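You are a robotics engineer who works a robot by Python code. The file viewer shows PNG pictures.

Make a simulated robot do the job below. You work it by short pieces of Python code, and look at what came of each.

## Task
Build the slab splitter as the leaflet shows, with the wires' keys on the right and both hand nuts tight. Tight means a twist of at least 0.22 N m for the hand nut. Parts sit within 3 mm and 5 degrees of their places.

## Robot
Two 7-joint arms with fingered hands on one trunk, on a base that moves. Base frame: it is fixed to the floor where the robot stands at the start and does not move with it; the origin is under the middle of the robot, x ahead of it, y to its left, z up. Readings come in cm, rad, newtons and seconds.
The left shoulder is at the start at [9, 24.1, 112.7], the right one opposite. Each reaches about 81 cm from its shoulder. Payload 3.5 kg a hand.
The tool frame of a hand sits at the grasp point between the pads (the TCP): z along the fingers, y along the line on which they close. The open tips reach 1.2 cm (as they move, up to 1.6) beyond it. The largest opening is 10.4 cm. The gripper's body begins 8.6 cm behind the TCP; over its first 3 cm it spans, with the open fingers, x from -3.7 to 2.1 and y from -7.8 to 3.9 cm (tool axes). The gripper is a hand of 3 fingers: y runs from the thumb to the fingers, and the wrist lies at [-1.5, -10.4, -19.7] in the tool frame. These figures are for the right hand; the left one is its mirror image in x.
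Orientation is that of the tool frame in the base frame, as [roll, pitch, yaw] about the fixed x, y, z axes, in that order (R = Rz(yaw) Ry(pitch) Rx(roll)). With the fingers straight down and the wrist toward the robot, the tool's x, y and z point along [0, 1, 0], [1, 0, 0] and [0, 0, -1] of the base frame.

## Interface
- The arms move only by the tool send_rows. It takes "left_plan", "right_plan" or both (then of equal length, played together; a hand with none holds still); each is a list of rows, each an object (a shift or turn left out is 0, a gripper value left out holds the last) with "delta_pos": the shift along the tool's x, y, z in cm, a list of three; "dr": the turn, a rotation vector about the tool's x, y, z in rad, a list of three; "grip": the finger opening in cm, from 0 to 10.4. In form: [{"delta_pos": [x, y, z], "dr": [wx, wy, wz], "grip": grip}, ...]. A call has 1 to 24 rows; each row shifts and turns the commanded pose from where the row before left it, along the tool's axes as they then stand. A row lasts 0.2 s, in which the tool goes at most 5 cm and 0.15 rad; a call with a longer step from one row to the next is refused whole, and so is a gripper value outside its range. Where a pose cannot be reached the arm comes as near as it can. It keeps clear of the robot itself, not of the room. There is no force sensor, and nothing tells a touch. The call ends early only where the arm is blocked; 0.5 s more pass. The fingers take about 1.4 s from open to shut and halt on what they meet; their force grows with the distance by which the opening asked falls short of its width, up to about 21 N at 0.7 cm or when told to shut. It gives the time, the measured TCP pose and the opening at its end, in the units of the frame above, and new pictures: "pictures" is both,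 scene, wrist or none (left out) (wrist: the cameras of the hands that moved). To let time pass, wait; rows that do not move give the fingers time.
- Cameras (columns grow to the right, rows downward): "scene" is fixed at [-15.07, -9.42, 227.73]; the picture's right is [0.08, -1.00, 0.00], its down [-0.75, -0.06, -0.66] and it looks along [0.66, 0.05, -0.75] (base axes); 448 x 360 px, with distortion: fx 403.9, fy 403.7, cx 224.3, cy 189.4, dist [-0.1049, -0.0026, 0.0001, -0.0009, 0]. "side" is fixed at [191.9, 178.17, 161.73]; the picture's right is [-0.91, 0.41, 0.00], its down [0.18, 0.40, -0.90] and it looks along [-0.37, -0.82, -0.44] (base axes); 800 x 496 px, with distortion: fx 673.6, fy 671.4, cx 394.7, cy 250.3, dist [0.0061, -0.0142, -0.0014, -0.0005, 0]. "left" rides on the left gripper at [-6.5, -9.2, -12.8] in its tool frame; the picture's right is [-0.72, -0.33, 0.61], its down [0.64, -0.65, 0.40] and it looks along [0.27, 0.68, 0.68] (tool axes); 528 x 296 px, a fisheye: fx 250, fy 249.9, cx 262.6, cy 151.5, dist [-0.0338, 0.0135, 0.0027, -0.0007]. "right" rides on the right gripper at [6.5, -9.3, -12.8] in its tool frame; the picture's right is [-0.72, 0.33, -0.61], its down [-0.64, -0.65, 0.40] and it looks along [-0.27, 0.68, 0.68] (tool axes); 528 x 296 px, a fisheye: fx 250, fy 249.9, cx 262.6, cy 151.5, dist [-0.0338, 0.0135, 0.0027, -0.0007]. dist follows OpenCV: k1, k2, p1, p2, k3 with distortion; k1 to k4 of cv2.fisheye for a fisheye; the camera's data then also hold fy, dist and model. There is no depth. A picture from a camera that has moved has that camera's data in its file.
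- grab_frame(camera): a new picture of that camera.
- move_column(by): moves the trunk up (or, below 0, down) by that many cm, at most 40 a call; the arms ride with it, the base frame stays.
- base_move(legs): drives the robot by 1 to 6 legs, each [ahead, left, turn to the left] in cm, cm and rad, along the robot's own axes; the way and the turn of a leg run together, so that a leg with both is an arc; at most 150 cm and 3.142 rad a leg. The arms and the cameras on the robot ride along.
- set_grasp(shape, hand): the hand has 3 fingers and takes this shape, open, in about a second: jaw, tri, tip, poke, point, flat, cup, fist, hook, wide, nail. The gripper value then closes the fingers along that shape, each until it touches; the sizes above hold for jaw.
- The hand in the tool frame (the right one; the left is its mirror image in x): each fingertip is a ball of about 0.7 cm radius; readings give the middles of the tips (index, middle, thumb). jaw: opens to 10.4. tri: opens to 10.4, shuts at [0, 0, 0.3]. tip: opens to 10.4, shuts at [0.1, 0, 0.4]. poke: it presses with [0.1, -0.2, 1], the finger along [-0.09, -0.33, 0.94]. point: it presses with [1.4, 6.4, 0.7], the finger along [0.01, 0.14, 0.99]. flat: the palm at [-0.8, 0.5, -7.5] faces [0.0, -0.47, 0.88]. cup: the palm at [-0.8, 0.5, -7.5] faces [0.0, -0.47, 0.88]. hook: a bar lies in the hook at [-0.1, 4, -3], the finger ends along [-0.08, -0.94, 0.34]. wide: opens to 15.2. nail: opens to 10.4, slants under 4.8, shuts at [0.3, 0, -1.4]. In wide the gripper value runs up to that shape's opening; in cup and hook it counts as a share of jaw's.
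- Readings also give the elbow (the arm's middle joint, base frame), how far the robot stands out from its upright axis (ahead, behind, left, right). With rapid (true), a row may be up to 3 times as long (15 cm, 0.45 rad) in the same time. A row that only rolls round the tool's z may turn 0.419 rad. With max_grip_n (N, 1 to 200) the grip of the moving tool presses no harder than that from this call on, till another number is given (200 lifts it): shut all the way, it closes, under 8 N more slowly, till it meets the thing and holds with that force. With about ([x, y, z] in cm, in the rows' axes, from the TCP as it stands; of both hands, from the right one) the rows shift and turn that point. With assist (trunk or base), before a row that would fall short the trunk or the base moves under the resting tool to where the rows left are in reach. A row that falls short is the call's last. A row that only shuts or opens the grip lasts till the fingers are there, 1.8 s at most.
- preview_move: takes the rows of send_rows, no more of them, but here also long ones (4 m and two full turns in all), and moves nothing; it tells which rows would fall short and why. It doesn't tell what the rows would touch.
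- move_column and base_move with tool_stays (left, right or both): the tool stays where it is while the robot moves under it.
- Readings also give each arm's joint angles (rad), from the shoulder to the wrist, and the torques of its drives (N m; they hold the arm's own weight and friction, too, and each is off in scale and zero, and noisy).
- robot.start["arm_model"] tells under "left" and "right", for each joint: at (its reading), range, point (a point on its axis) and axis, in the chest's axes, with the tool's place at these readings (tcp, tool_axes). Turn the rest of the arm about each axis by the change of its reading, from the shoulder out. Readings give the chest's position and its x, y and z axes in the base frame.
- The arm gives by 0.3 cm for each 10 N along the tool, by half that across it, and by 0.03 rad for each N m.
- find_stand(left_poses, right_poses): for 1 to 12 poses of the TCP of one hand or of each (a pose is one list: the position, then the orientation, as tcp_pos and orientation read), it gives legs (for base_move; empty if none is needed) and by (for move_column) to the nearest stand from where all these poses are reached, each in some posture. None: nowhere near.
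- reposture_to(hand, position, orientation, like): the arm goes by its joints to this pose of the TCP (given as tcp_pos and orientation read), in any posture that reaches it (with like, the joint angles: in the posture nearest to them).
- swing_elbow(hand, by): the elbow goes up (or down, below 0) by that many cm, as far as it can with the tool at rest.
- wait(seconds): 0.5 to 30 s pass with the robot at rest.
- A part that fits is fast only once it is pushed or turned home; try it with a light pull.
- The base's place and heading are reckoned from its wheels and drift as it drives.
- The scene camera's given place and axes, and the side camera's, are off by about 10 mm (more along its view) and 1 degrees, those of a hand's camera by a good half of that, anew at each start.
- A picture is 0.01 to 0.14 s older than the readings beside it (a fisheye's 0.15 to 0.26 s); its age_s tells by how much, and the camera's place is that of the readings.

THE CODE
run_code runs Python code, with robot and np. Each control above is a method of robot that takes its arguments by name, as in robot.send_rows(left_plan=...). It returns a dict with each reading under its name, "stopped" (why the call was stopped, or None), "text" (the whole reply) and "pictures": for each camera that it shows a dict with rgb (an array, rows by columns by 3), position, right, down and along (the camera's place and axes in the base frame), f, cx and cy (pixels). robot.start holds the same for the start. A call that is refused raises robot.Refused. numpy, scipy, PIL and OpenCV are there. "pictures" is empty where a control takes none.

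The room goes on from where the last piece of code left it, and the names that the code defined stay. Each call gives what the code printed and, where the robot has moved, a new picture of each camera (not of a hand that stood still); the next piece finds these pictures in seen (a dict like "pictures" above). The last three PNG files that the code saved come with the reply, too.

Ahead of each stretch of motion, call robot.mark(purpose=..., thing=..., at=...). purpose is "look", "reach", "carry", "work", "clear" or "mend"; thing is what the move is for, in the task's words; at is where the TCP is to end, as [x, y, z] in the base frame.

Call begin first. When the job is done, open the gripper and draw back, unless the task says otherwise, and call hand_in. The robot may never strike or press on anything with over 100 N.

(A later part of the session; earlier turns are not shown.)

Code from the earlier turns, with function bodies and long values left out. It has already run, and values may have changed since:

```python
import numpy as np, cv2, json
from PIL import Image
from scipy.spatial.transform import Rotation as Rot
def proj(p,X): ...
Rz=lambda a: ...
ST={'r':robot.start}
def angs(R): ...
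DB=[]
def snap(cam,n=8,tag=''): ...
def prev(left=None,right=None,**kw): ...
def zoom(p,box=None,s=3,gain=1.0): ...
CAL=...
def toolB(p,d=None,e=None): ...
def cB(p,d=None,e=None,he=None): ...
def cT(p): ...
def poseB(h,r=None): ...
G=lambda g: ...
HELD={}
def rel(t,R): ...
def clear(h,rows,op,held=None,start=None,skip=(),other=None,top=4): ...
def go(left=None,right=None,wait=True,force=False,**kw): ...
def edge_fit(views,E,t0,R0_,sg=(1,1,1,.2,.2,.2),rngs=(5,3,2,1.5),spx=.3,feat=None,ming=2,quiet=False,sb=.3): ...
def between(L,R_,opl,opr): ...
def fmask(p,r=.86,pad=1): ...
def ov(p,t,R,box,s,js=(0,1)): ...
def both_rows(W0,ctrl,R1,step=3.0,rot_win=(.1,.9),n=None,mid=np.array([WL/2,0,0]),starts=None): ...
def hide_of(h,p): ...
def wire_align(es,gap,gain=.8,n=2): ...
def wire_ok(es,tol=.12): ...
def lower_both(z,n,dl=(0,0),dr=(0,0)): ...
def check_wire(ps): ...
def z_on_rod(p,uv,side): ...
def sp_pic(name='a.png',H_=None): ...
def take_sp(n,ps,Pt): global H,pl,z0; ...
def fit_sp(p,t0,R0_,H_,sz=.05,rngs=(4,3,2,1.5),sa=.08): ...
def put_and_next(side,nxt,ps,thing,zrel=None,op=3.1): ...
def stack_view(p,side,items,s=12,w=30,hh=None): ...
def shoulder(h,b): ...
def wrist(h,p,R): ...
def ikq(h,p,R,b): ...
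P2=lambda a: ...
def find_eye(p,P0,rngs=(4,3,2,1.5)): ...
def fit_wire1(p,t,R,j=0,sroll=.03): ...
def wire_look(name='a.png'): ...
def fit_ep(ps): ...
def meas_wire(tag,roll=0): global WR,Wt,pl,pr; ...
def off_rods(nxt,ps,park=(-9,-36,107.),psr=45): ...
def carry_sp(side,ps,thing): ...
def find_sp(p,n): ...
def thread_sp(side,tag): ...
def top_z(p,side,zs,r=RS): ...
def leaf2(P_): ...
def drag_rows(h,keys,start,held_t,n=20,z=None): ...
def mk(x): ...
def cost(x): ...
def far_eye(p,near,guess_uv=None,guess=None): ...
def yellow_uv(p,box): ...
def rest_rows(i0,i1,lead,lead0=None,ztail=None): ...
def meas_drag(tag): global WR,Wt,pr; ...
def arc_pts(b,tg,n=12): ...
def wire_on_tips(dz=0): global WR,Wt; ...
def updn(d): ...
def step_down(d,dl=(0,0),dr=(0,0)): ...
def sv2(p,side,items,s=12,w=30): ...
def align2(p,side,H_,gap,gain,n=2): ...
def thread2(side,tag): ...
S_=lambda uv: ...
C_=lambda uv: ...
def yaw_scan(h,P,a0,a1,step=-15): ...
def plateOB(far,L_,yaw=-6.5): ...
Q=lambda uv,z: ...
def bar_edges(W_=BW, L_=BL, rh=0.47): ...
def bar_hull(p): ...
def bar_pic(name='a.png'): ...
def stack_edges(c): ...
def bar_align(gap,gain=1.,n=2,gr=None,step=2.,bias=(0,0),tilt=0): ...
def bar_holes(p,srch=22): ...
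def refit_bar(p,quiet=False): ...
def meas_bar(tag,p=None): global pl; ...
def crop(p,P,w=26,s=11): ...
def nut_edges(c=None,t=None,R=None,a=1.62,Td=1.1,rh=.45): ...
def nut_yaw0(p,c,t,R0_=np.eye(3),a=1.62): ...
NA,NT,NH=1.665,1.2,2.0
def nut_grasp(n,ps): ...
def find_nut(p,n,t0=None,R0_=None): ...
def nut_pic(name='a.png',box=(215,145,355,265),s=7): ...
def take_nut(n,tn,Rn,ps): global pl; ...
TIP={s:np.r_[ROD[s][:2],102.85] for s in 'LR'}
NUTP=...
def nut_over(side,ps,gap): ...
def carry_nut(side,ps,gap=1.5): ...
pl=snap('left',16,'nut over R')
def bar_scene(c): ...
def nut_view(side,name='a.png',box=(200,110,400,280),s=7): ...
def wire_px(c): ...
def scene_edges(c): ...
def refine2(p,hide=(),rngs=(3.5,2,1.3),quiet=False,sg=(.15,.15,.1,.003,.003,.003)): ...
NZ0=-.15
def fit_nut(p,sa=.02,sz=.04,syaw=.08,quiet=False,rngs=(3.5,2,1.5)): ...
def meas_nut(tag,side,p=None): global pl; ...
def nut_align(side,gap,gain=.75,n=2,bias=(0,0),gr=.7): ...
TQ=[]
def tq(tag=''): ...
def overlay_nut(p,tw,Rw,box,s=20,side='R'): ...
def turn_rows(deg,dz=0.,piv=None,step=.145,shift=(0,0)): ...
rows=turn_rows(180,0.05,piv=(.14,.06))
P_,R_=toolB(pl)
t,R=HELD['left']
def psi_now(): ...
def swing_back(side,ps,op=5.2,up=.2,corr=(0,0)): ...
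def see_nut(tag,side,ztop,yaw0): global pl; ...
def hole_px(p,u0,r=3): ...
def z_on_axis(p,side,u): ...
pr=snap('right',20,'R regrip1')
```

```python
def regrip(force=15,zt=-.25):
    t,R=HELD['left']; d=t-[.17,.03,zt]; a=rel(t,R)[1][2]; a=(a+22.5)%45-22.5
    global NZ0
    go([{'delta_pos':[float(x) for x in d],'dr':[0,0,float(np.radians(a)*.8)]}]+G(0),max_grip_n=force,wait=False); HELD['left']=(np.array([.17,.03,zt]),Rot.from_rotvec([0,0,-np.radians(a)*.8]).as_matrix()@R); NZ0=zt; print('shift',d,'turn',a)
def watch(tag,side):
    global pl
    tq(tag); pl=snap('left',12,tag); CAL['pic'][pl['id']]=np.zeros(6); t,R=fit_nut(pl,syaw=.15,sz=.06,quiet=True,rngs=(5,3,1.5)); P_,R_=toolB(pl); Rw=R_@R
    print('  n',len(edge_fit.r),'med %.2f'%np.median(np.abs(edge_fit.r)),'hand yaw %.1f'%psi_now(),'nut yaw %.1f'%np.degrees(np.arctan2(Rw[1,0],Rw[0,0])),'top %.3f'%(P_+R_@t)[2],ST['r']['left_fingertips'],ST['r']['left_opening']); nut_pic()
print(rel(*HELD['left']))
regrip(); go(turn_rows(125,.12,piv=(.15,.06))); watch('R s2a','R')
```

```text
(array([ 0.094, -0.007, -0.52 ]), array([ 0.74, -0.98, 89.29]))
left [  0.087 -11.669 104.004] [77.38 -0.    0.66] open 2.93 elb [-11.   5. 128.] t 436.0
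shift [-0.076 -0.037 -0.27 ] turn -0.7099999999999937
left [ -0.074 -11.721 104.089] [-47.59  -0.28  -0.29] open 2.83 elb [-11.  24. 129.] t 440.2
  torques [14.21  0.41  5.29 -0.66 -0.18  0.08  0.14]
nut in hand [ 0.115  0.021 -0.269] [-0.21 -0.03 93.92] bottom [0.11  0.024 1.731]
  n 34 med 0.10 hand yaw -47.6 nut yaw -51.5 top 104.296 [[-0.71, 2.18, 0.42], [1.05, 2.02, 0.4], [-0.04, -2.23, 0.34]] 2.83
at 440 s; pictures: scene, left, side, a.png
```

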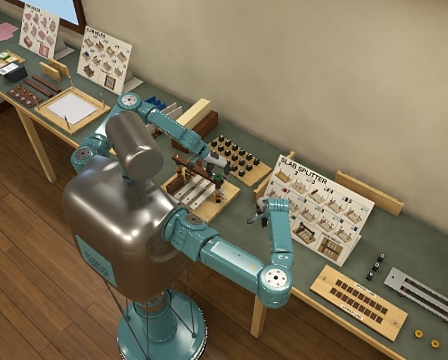

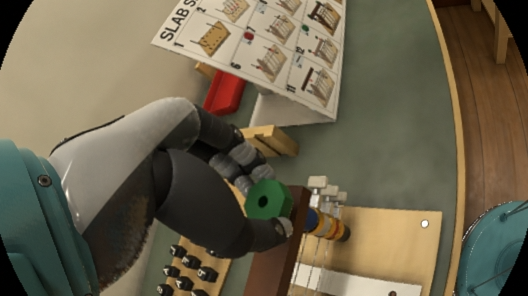

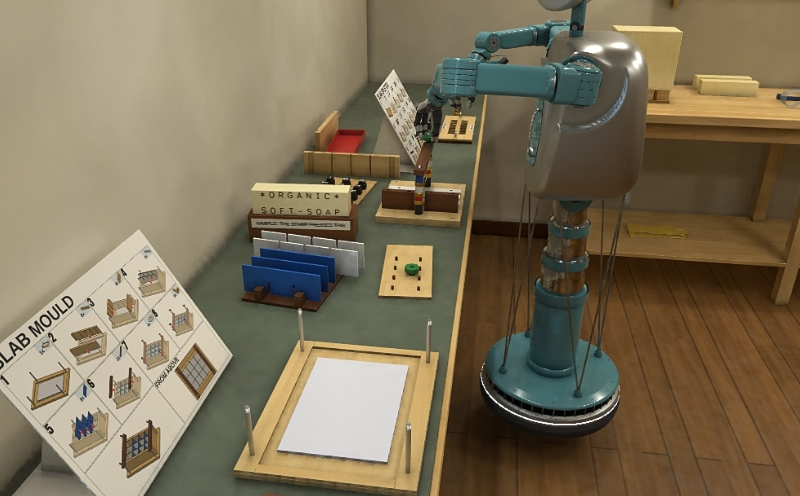

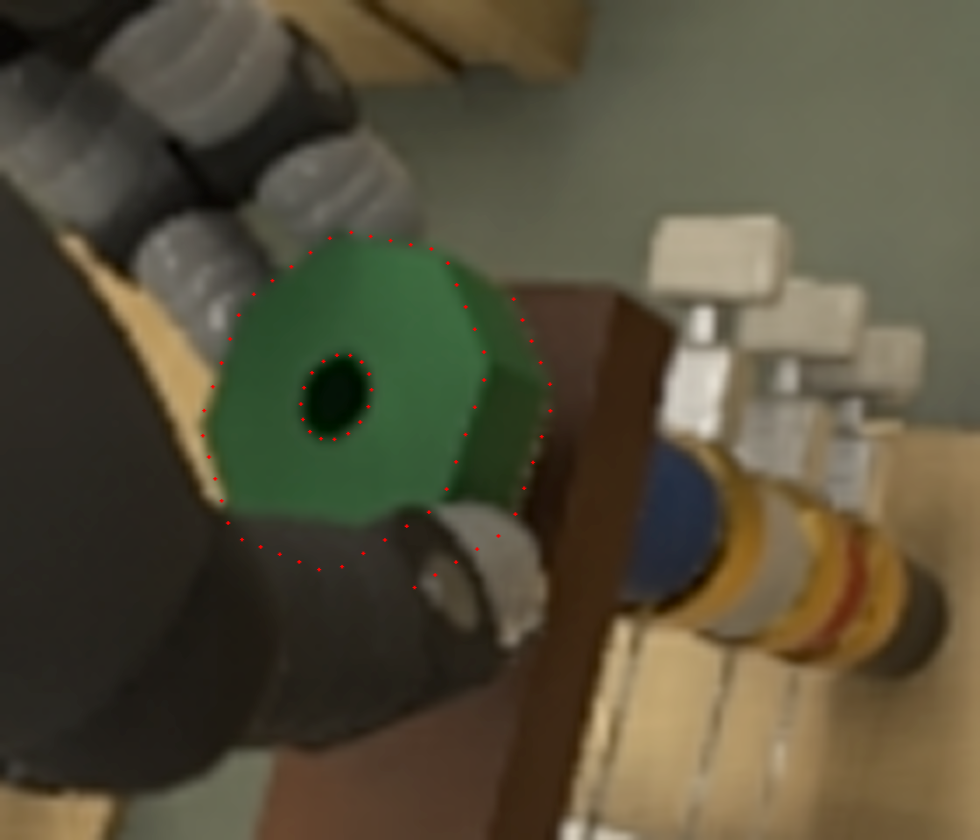

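```python
pr=snap('right',24,'R s2a'); ps_=snap('side',24,'R s2a')
for p in(DB[250],DB[253],DB[255],pr):
    refine2(p,rngs=(2.5,1.5,1.2),hide=[np.array([[x,y,z] for x in(-4,4) for y in(-15,-7) for z in(102.2,108)])]); u=hole_px(p,(238.2,7.5),2.5); print(p['id'],p['tag'],u,z_on_axis(p,'R',u))
Image.fromarray(np.hstack([zoom(p,(218,0,256,32),10,1.6) for p in(DB[250],DB[253],DB[255],pr)])).save('a.png')
Image.fromarray(zoom(ps_,(410,122,445,177),20,1.3)).save('b.png')
e=meas_nut('x','R',pl); nut_view('R','c.png',box=(220,140,400,296),s=7)
for a in TQ: print(a[0],a[1],a[2],a[3])
```

```text
refine 250 n 155 med 0.13 [-0.08   0.011 -0.039 -0.     0.001  0.   ] sd [0.078 0.058 0.061]
250 nut on2 [239.35   7.45] (np.float64(104.435), np.float64(0.25))
 refine 253 n 155 med 0.15 [-0.014  0.051  0.035  0.    -0.    -0.   ] sd [0.075 0.059 0.062]
253 nut R t2 [238.35   7.75] (np.float64(104.28), np.float64(0.01))
 refine 255 n 155 med 0.13 [-0.08  -0.061  0.027  0.     0.    -0.001] sd [0.077 0.058 0.063]
255 R regrip1 [238.35   7.25] (np.float64(104.335), np.float64(0.08))
 refine 257 n 154 med 0.13 [ 0.009 -0.037  0.001 -0.     0.001  0.001] sd [0.08  0.058 0.062]
257 R s2a [238.45   7.75] (np.float64(104.295), np.float64(0.33))
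fit n [34] med px 0.09 bias 0.08 sd [0.017 0.025 0.035] [0.55 0.75 1.02]
nut in hand [ 0.122  0.03  -0.256] [-0.54  0.2  93.82] bottom [0.114 0.046 1.744]
 refine 256 n 55 med 0.16 [-0.009  0.069  0.013 -0.001  0.001 -0.001] sd [0.031 0.024 0.045]
bottom - tip [ 0.008 -0.009 -0.554] axis [0.005 0.009 1.   ] top z 104.296 yaw -51.4
near 417.4 [ 1.73  -0.258 -1.775  1.127  1.497 -2.004  2.731] [15.49  2.09  4.47 -1.09 -0.25 -0.59  0.11]
on 418.6 [ 1.716 -0.257 -1.782  1.131  1.491 -1.995  2.738] [15.91  1.94  4.18 -1.86 -0.71 -0.37  0.22]
on2 419.8 [ 1.712 -0.258 -1.784  1.126  1.487 -1.995  2.737] [13.65  1.83  3.41 -1.25 -0.7   0.37  0.18]
turn 422.9 [ 1.737  0.223 -1.766  1.916  0.934 -1.386  1.651] [12.46  1.18  4.39 -0.26  0.08  0.05  0.01]
turn 429.0 [ 1.63  -0.4   -1.888  0.298  2.206 -2.021 -2.555] [14.07  2.16  0.97 -2.03 -0.69 -0.68  0.2 ]
R s2a 440.2 [ 1.765  0.391 -1.805  1.901  1.115 -0.887  0.894] [14.21  0.41  5.29 -0.66 -0.18  0.08  0.14]
at 440 s; pictures: a.png, b.png, c.png
```

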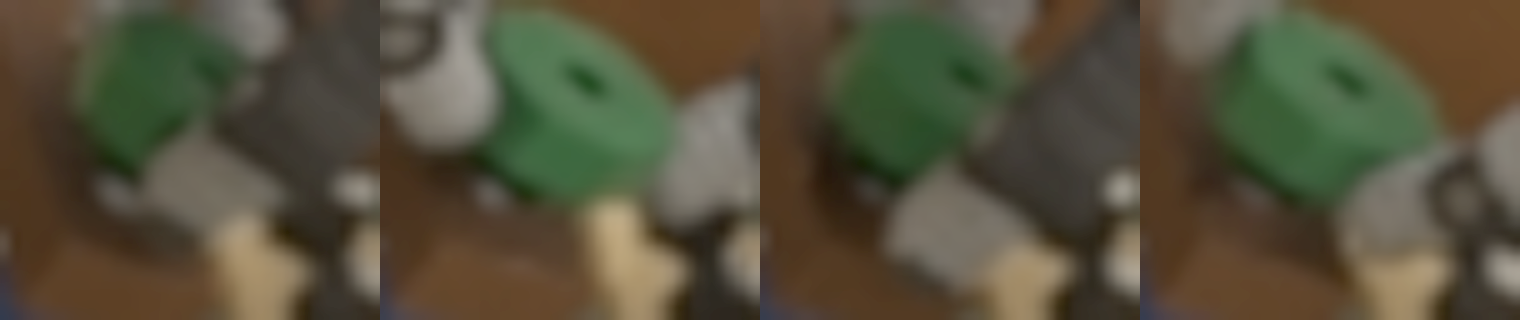

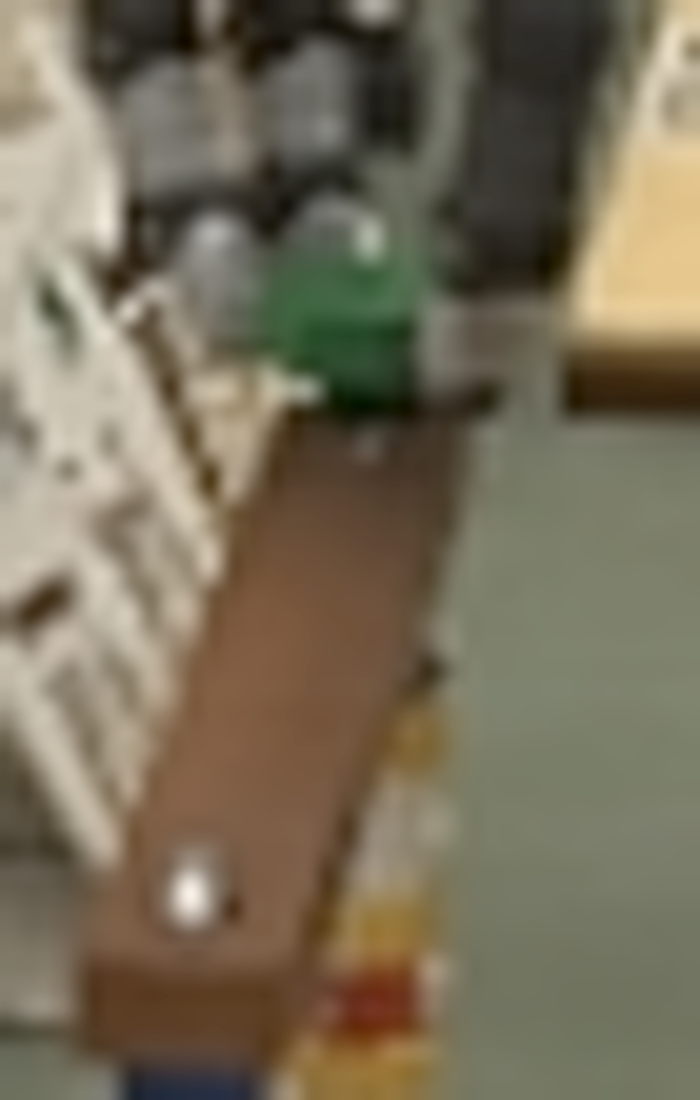

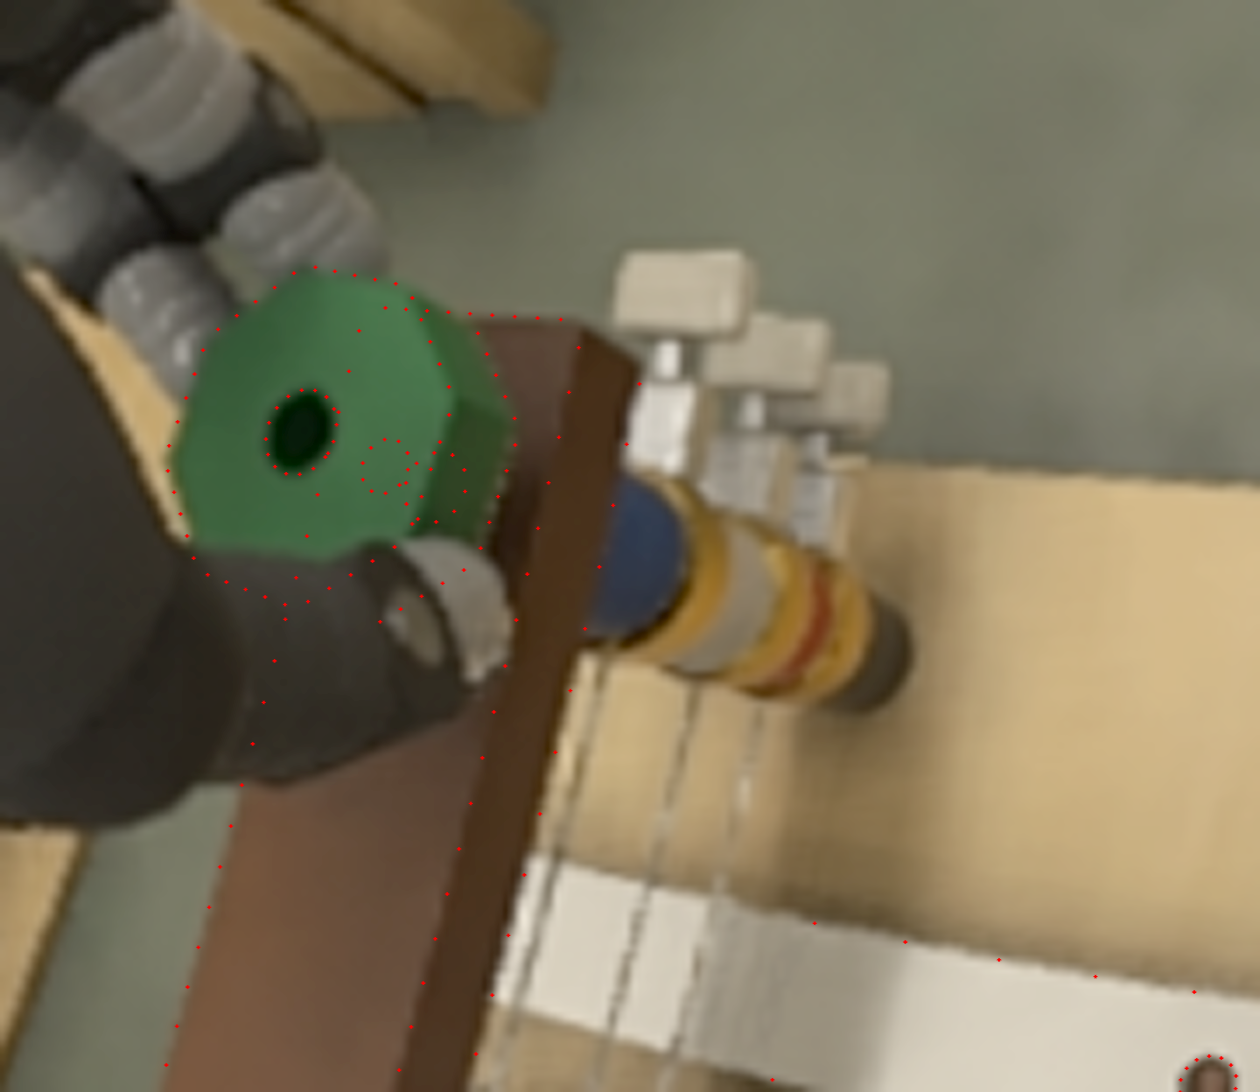

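```python
def stroke(deg,dz,piv=(.13,.04),step=.3):
    n=int(np.ceil(np.radians(deg)/step)); rows=[{'delta_pos':[0,0,float(dz/n)],'dr':[0,0,float(np.radians(deg)/n)]} for i in range(n)]
    try: return go(rows,about=[*piv,0],force=True) if 'every row' in prev(rows,about=[*piv,0]) else print('short')
    except robot.Refused as ex: print('refused:',ex); return go(turn_rows(deg,dz,piv=piv))
stroke(135,.1); watch('R s2b','R'); print(ST['r']['left_joint angles'])
```

```text
left [  0.022 -11.458 103.959] [177.09   0.52   0.17] open 2.79 elb [-12.   3. 125.] t 442.7
  torques [16.21  0.88  1.91 -0.18 -0.22 -0.55  0.21]
nut in hand [ 0.135  0.02  -0.27 ] [-0.47 -0.55 92.14] bottom [0.113 0.018 1.73 ]
  n 36 med 0.09 hand yaw -182.9 nut yaw 174.9 top 104.248 [[-0.44, 2.13, 0.37], [1.05, 2.08, 0.45], [-0.04, -2.07, 0.31]] 2.79
[1.588, -0.305, -1.587, 0.435, 1.99, -2.009, -2.358]
at 443 s; pictures: scene, left, side, a.png
```

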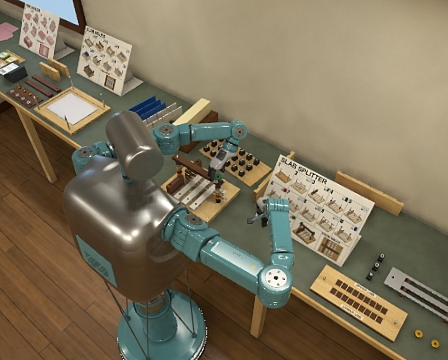

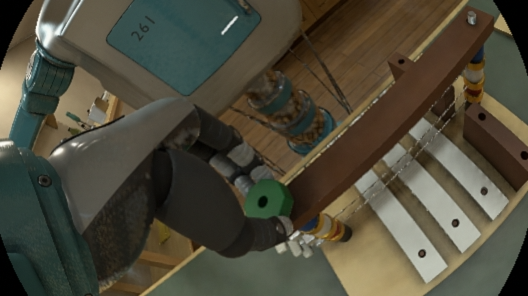

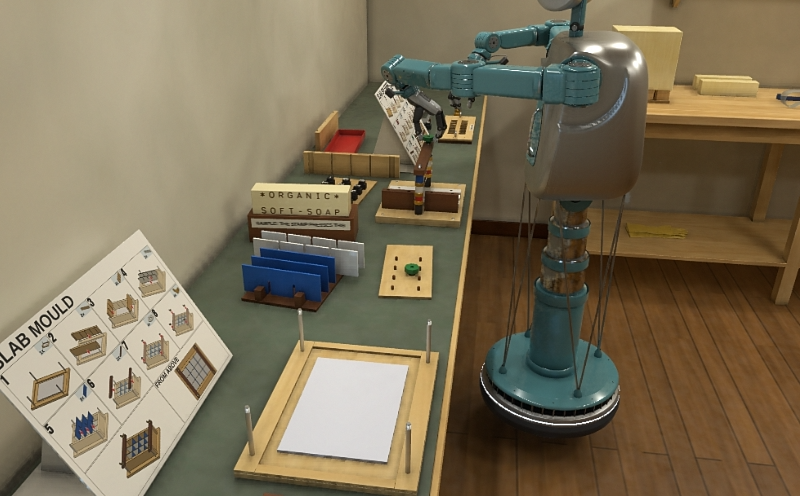

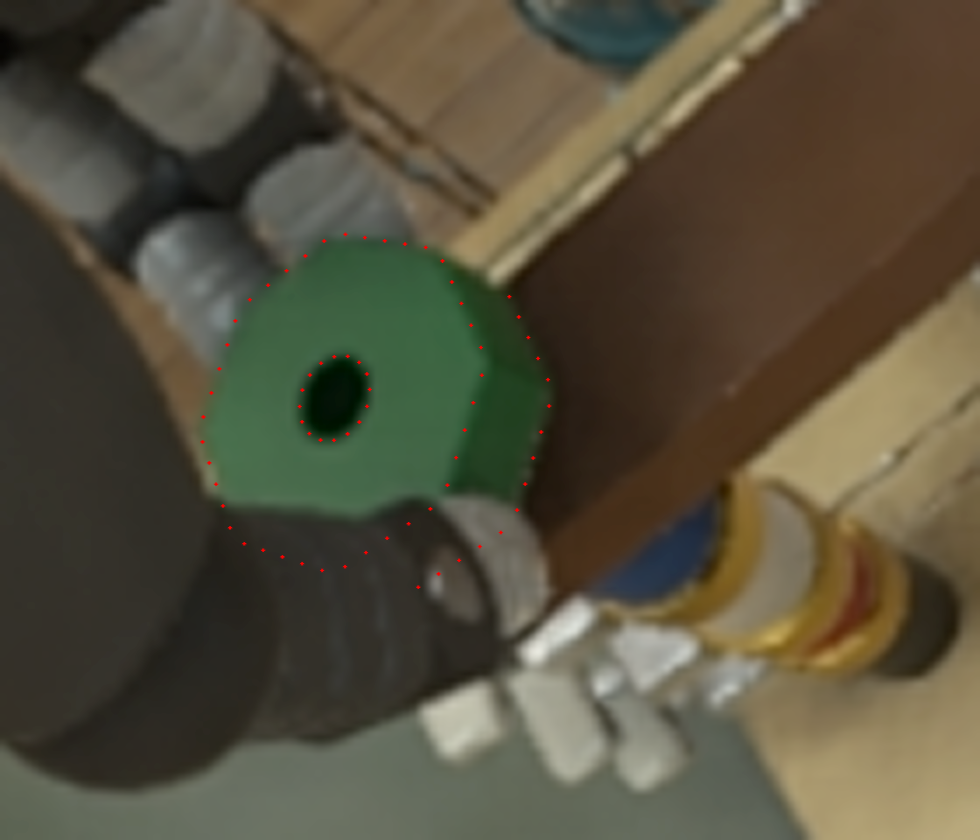

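```python
HIDE={'R':[np.array([[x,y,z] for x in(-4,4) for y in(-15,-7) for z in(102.2,108)])]}
pr=snap('right',24,'R s2b'); ps2=snap('side',24,'R s2b')
for p in(DB[253],pr):
    refine2(p,rngs=(2.5,1.5,1.2),hide=HIDE['R']); u=hole_px(p,(238.2,7.5),2.5); print(p['id'],p['tag'],u,z_on_axis(p,'R',u))
Image.fromarray(np.hstack([zoom(p,(218,0,256,32),20,1.6) for p in(DB[253],pr)])).save('a.png')
def nut_z(p,side,t,R,hide_nut=True):
    """height of the nut's top, with its axis held on the rod"""
    P_,R_=toolB(p); refine2(p,[P_+(t+NUTP[:,:3]@R.T)@R_.T],quiet=True); P_,R_=toolB(p); c=cB(p); tw=np.r_[TIP[side][:2],(P_+R_@t)[2]]; Rw=R_@R; Rw=Rz(np.arctan2(Rw[1,0],Rw[0,0]))
    for k in range(2): tw,Rw=edge_fit([(p,c,fmask(p))],nut_edges(c,tw,Rw,NA,NT,.42),np.r_[TIP[side][:2],tw[2]],Rw,sg=(.02,.02,.4,.004,.004,.1),rngs=(3,2,1.3),quiet=True)
    return tw.round(3),round(float(np.degrees(np.arctan2(Rw[1,0],Rw[0,0]))),1),round(float(np.median(np.abs(edge_fit.r))),2)
t,R=HELD['left']
for i in (247,248,251,252,254,256,pl['id']): print(i,DB[i]['tag'],nut_z(DB[i],'R',t+[0,0,-.25]*np.array(i==254),R))
```

```text
refine 253 n 155 med 0.15 [-0.014  0.051  0.035  0.    -0.    -0.   ] sd [0.075 0.059 0.062]
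253 nut R t2 [238.35   7.75] (np.float64(104.28), np.float64(0.01))
 refine 260 n 150 med 0.13 [-0.099  0.013 -0.041  0.     0.001 -0.001] sd [0.078 0.06  0.063]
260 R s2b [238.15   8.15] (np.float64(104.185), np.float64(0.17))
247 nut on R (array([ -0.148, -11.633, 104.549]), 76.3, 0.32)
248 nut on2 R (array([ -0.158, -11.639, 104.573]), 78.2, 0.25)
251 nut R t1 (array([ -0.074, -11.424, 104.556]), -10.5, 0.29)
252 nut R t2 (array([  0.013, -11.579, 104.218]), 166.1, 0.16)
254 R regrip1 (array([ -0.106, -11.622, 104.36 ]), 76.7, 0.25)
256 R s2a (array([ -0.009, -11.563, 104.316]), -51.3, 0.11)
259 R s2b (array([  0.013, -11.576, 104.165]), 174.5, 0.12)
at 443 s; pictures: a.png
```

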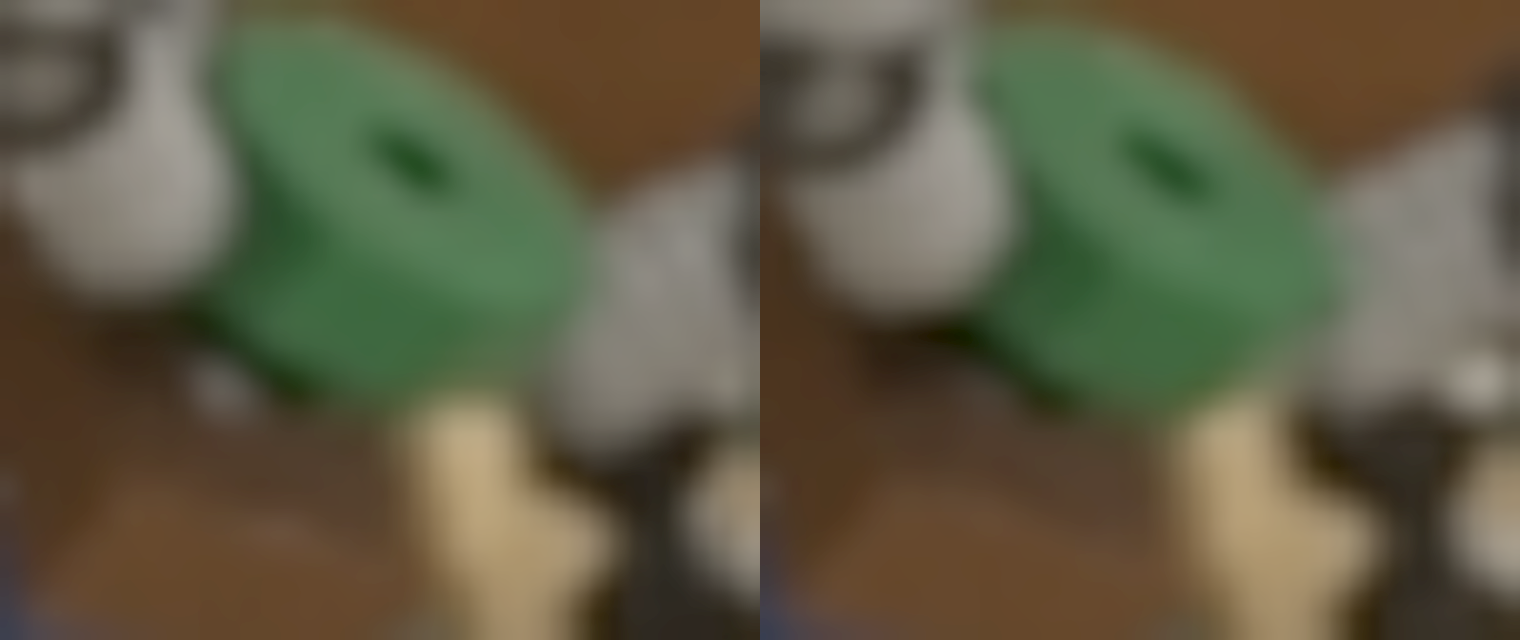

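```python
def nut_yaw():
    P_,R_=toolB(pl); Rw=R_@HELD['left'][1]; return float(np.degrees(np.arctan2(Rw[1,0],Rw[0,0])))
def regrip(force=15,zt=-.25):
    global NZ0
    t,R=HELD['left']; d=t-[.13,.03,zt]; a=rel(t,R)[1][2]; a=(a+22.5)%45-22.5-2
    if np.linalg.norm(d)<.13 and abs(a)<3: rows=G(0); d=d*0; a=0
    else: rows=[{'delta_pos':[float(x) for x in d],'dr':[0,0,float(np.radians(np.clip(a,-8,8)))],'grip':3.9}]+G(0); a=np.clip(a,-8,8)
    go(rows,max_grip_n=force,wait=False); HELD['left']=(t-d,Rot.from_rotvec([0,0,-np.radians(a)]).as_matrix()@R); NZ0=float(HELD['left'][0][2]); print('  shift',d,'turn',a)
def swing_back(side,ps,op=5.0,up=.0,corr=(0,0)):
    p,R=poseB('left'); a=np.radians(ps-psi_now()); n=int(np.ceil(a/.4)); piv=[float(x) for x in HELD['left'][0][:2]]
    rows=[{'delta_pos':[0,0,-up/n],'dr':[0,0,float(-a/n)]} for i in range(n)]
    assert 'every row' in prev(rows,about=[*piv,0]); go(G(op)+rows,about=[*piv,0],force=True)
def next_ps(hi):
    y=nut_yaw()+2; return y+45*np.floor((hi-y)/45)
def cycle(side,tag,hi=92,lo=-186,force=15,up=.05,halves=False):
    ps=next_ps(hi); y=ps-2; zt=(toolB(pl)[0]+toolB(pl)[1]@HELD['left'][0])[2]
    swing_back(side,ps,up=up); see_nut(tag+' open',side,zt,y); regrip(force); deg=psi_now()-lo
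    if halves: stroke(deg/2,.07); watch(tag+' half',side); return deg/2
    stroke(deg,.14); watch(tag,side)
def right_z(tag,side='R'):
    global pr
    pr=snap('right',24,tag); refine2(pr,rngs=(2.5,1.5,1.2),hide=HIDE['R'],quiet=True); u=hole_px(pr,(237.8,8.4),2.5); print('  right cam',u,z_on_axis(pr,'R',u),' left cam',nut_z(pl,side,*HELD['left'])); CAL['pic'][pl['id']]=np.zeros(6)
CAL['pic'][pl['id']]=np.zeros(6)
cycle('R','R s3'); right_z('R s3')
tw_=rel(*HELD['left'])[1][2]%45
if (tw_<8 or tw_>42):
    cycle('R','R s4'); right_z('R s4')
Image.fromarray(zoom(pr,(218,0,256,32),20,1.6)).save('b.png')
```

```text
left [  0.121 -11.539 103.854] [87.31 -0.13  0.56] open 4.84 elb [-11.   4. 128.] t 447.5
fit n [52] med px 0.13 bias 0.10 sd [0.018 0.027 0.04 ] [0.4  0.4  0.74]
nut in tool [ 0.089 -0.009 -0.498] bench [  0.051 -11.605 104.331] yaw 86.8 axis [0.002 0.021 1.   ]
left [  0.177 -11.516 104.09 ] [88.73 -0.01  0.56] open 2.82 elb [-12.   4. 128.] t 449.1
  shift [-0.041 -0.039 -0.248] turn -1.5600000000000023
left [  0.071 -11.412 103.865] [173.75   0.31   0.23] open 2.79 elb [-13.   2. 126.] t 453.6
  torques [16.75  0.68  2.5  -1.99  0.03  0.    0.13]
nut in hand [ 0.153  0.09  -0.243] [ 1.03 -1.2  96.1 ] bottom [0.152 0.041 1.756]
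  n 35 med 0.07 hand yaw -186.3 nut yaw 167.7 top 104.146 [[-0.62, 2.03, 0.37], [1.06, 2.18, 0.45], [0.17, -2.18, 0.21]] 2.79
  right cam [237.65   8.45] (np.float64(104.11), np.float64(0.15))  left cam (array([  0.014, -11.602, 104.004]), 167.1, 0.06)
left [  0.013 -11.656 103.831] [79.86  0.1   0.41] open 4.82 elb [-12.   4. 128.] t 458.7
fit n [46] med px 0.13 bias 0.08 sd [0.019 0.028 0.042] [0.42 0.45 0.88]
nut in tool [ 0.093  0.04  -0.32 ] bench [ -0.077 -11.649 104.19 ] yaw 77.7 axis [0.008 0.029 1.   ]
left [ -0.026 -11.725 103.796] [79.9   0.14  0.48] open 2.86 elb [-12.   4. 128.] t 460.2
  shift [-0.  0. -0.] turn 0
left [ -0.043 -11.565 103.818] [174.15   0.53   0.11] open 2.66 elb [-13.   2. 125.] t 464.8
  torques [17.61  1.96  2.11 -0.87 -0.14 -0.42  0.1 ]
nut in hand [ 0.034  0.051 -0.297] [ 0.22 -1.14 92.46] bottom [0.015 0.02  1.703]
  n 34 med 0.08 hand yaw -185.8 nut yaw 171.7 top 104.117 [[-0.58, 2.22, 0.43], [1.13, 2.06, 0.34], [-0.02, -1.97, 0.25]] 2.66
  right cam [237.25   8.65] (np.float64(104.08), np.float64(0.19))  left cam (array([  0.017, -11.598, 103.918]), 171.0, 0.13)
at 465 s; pictures: scene, side, a.png, b.png
```

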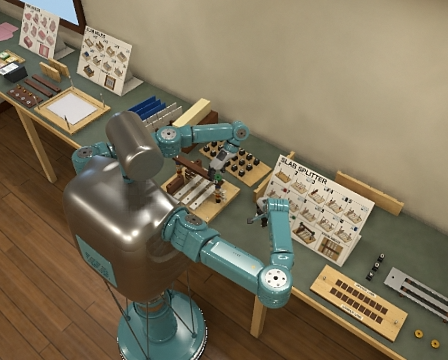

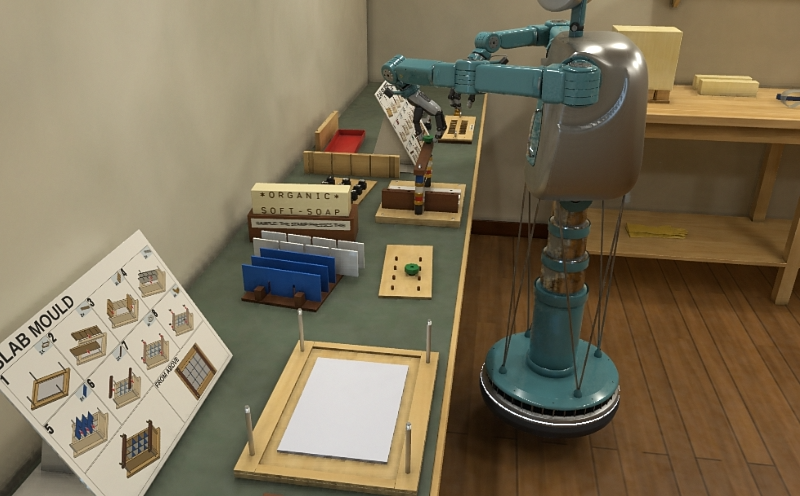

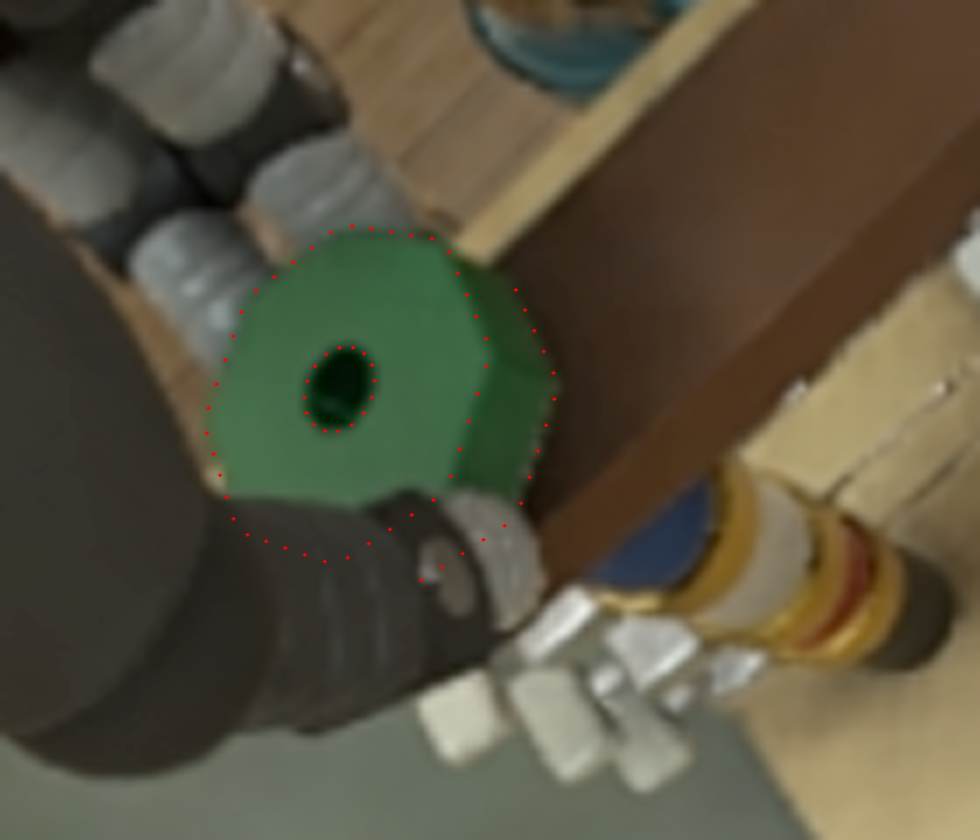

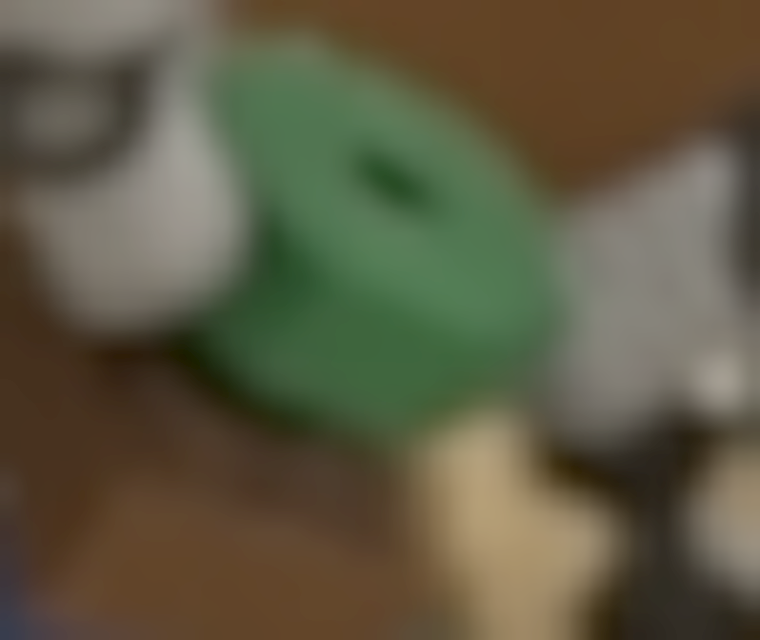

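```python
def twist(): return (rel(*HELD['left'])[1][2]+22.5)%45-22.5
def tight_sign(): return twist()<-4 or twist()>12 or ST['r']['left_joint torques'][6]<-.12
def cycle2(side,tag,hi=92,lo=-186,force=15,up=.05,parts=3):
    ps=next_ps(hi); y=ps-2; zt=(toolB(pl)[0]+toolB(pl)[1]@HELD['left'][0])[2]
    swing_back(side,ps,up=up); see_nut(tag+' open',side,zt,y); regrip(force); deg=psi_now()-lo
    for k in range(parts):
        stroke(deg/parts,.11/parts); watch(tag+' %d'%k,side); print('  twist %.1f'%twist())
        if tight_sign(): return True
    return False
r_=cycle2('R','R s5'); print(r_); right_z('R s5')
Image.fromarray(zoom(pr,(218,0,256,32),20,1.6)).save('b.png')
```

```text
left [  0.006 -11.653 103.8  ] [83.37 -0.15  0.53] open 4.78 elb [-11.   4. 128.] t 469.9
fit n [51] med px 0.13 bias 0.08 sd [0.018 0.028 0.041] [0.4  0.44 0.75]
nut in tool [ 0.07  -0.    -0.336] bench [ -0.017 -11.647 104.129] yaw 83.1 axis [0.008 0.019 1.   ]
left [ -0.021 -11.623 103.791] [83.32 -0.09  0.57] open 2.76 elb [-11.   5. 128.] t 471.2
  shift [-0. -0. -0.] turn 0
left [ -0.108 -11.682 103.687] [-6.02 -0.42  0.12] open 2.65 elb [-10.  18. 129.] t 473.3
  torques [13.94 -0.38  6.91 -0.16 -0.29  0.29  0.22]
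nut in hand [ 0.094 -0.008 -0.336] [-1.82 -0.6  95.28] bottom [0.04  0.016 1.663]
  n 35 med 0.09 hand yaw -6.0 nut yaw -11.3 top 104.016 [[-0.66, 2.1, 0.4], [1.15, 1.98, 0.38], [0.1, -2.12, 0.28]] 2.65
  twist 5.3
left [ -0.115 -11.514 103.673] [-96.14   0.1   -0.72] open 2.55 elb [-11.  24. 126.] t 475.5
  torques [15.68  0.    6.38  1.22  0.94 -0.05  0.26]
nut in hand [ 0.013 -0.036 -0.377] [ 1.08 -1.42 90.08] bottom [ 0.005 -0.092  1.622]
  n 34 med 0.15 hand yaw -96.1 nut yaw -96.3 top 104.046 [[-0.66, 2.1, 0.4], [1.24, 1.93, 0.36], [-0.07, -2.14, 0.33]] 2.55
  twist 0.1
left [ -0.158 -11.498 103.644] [174.27   0.75   0.35] open 2.69 elb [-12.   3. 125.] t 477.6
  torques [15.21  0.13  2.03 -0.03  0.23 -0.94  0.16]
nut in hand [ 0.049 -0.097 -0.327] [ 0.44 -1.39 94.16] bottom [ 0.029 -0.138  1.673]
  n 32 med 0.08 hand yaw -185.7 nut yaw 170.1 top 103.943 [[-0.61, 2.01, 0.38], [1.11, 1.82, 0.32], [-0.14, -2.14, 0.36]] 2.69
  twist 4.2
False
  right cam [236.75   8.95] (np.float64(103.935), np.float64(0.26))  left cam (array([  0.014, -11.597, 103.835]), 169.5, 0.11)
at 478 s; pictures: scene, side, a.png, b.png
```

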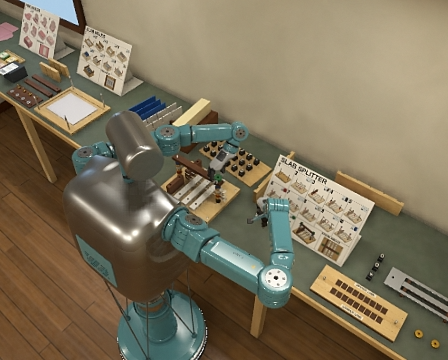

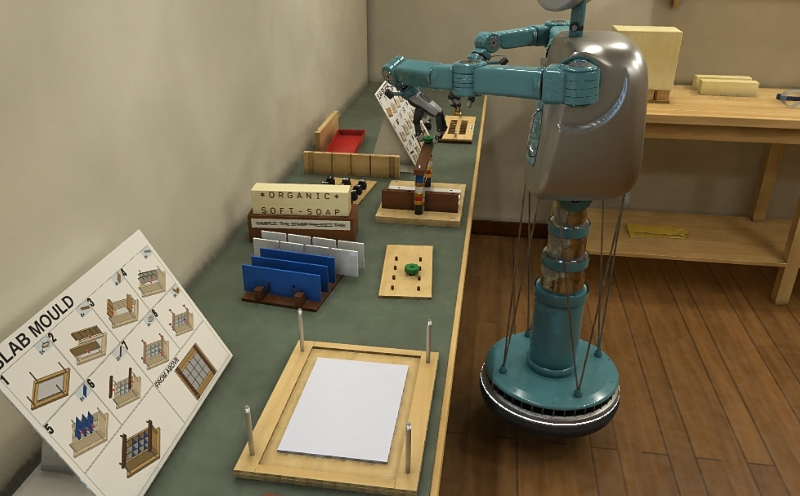

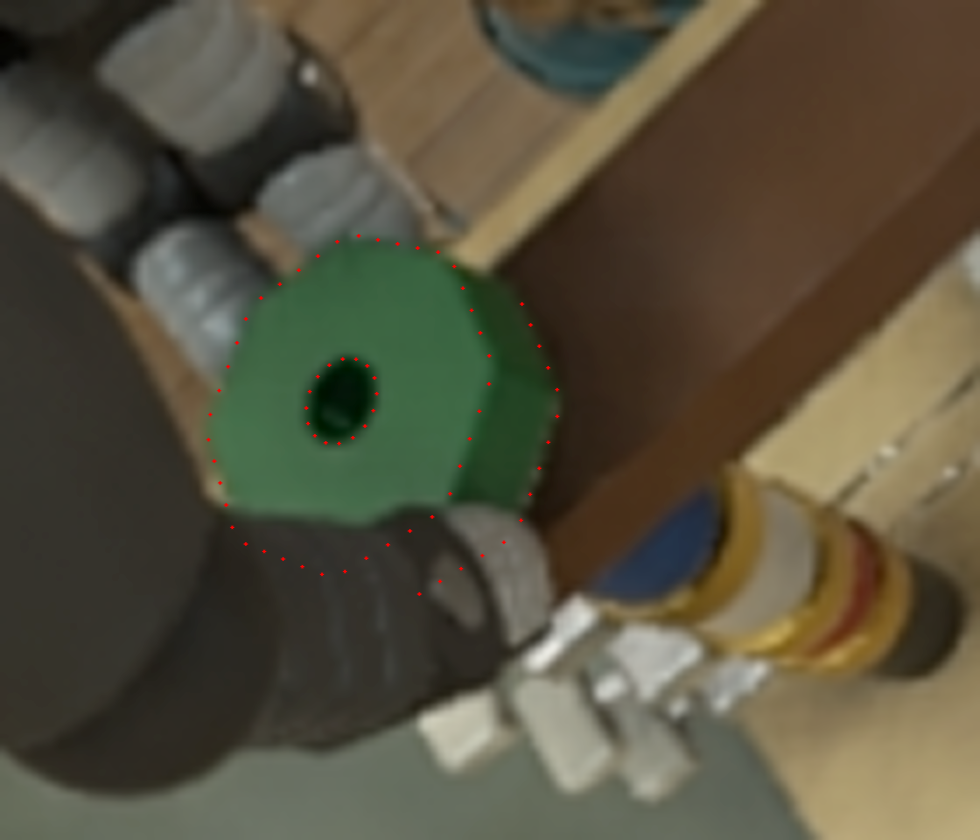

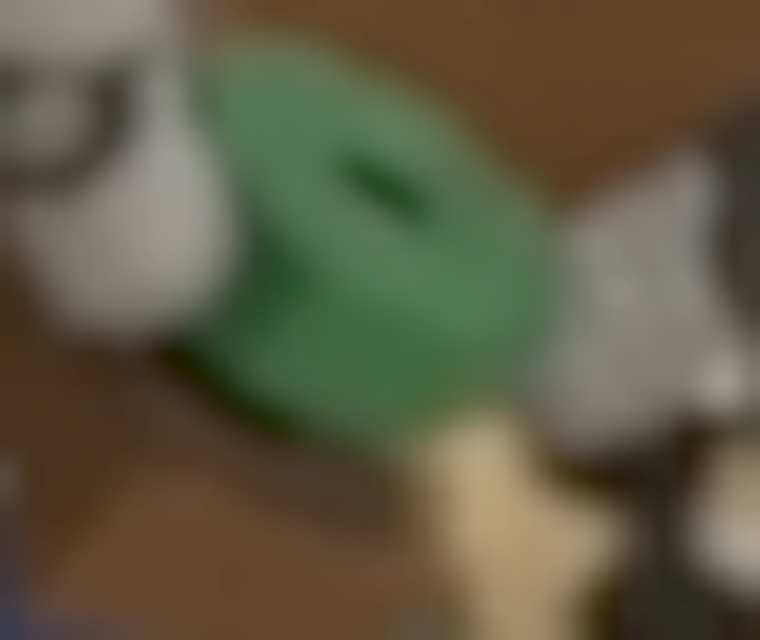

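```python
r_=cycle2('R','R s6',parts=4); print(r_); right_z('R s6')
Image.fromarray(zoom(pr,(218,0,256,32),20,1.6)).save('b.png')
```

```text
left [  0.138 -11.368 103.517] [81.96 -0.31  0.59] open 4.82 elb [-11.   5. 128.] t 483.1
fit n [48] med px 0.11 bias 0.00 sd [0.018 0.027 0.041] [0.42 0.43 0.72]
nut in tool [ 0.139 -0.299 -0.493] bench [ -0.014 -11.63  104.015] yaw 82.3 axis [0.008 0.021 1.   ]
left [ -0.012 -11.647 103.687] [84.35 -0.16  0.65] open 2.95 elb [-11.   4. 128.] t 484.7
  shift [ 0.009 -0.329 -0.243] turn -2.299999999999997
left [ -0.05  -11.649 103.747] [16.96 -0.53  0.19] open 2.74 elb [ -9.  14. 129.] t 486.6
  torques [14.48 -0.1   6.39 -0.08 -0.52  0.05  0.12]
nut in hand [ 0.115 -0.013 -0.185] [-1.91 -0.48 94.07] bottom [0.061 0.017 1.814]
  n 33 med 0.09 hand yaw 17.0 nut yaw 12.9 top 103.921 [[-0.56, 2.05, 0.47], [1.12, 1.95, 0.39], [-0.02, -2.1, 0.34]] 2.74
  twist 4.1
left [ -0.006 -11.568 103.791] [-50.57  -0.05  -0.46] open 2.8 elb [-11.  24. 130.] t 488.3
  torques [14.77 -0.8   6.87  0.4   0.09  0.81  0.14]
nut in hand [ 0.046 -0.024 -0.211] [-0.68 -0.23 91.16] bottom [ 0.026 -0.015  1.789]
  n 34 med 0.16 hand yaw -50.6 nut yaw -51.7 top 103.984 [[-0.56, 2.05, 0.47], [1.21, 1.93, 0.45], [-0.12, -2.25, 0.32]] 2.8
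  twist 1.2
left [ -0.445 -11.439 103.723] [-118.24    0.56   -0.69] open 2.74 elb [-10.  20. 124.] t 490.0
  torques [17.8   0.42  7.08 -0.12  0.29  0.88 -0.28]
nut in hand [ 0.311 -0.127 -0.275] [ 0.44 -0.21 66.23] bottom [ 0.313 -0.142  1.725]
  n 19 med 0.10 hand yaw -118.2 nut yaw -94.5 top 103.996 [[-0.63, 1.93, 0.24], [1.24, 1.94, 0.3], [-0.57, -1.97, 0.31]] 2.74
  twist 21.2
True
  right cam [237.75  10.25] (np.float64(103.935), np.float64(0.87))  left cam (array([ -0.032, -11.569, 103.971]), -89.0, 0.09)
at 490 s; pictures: scene, left, side, a.png, b.png
```

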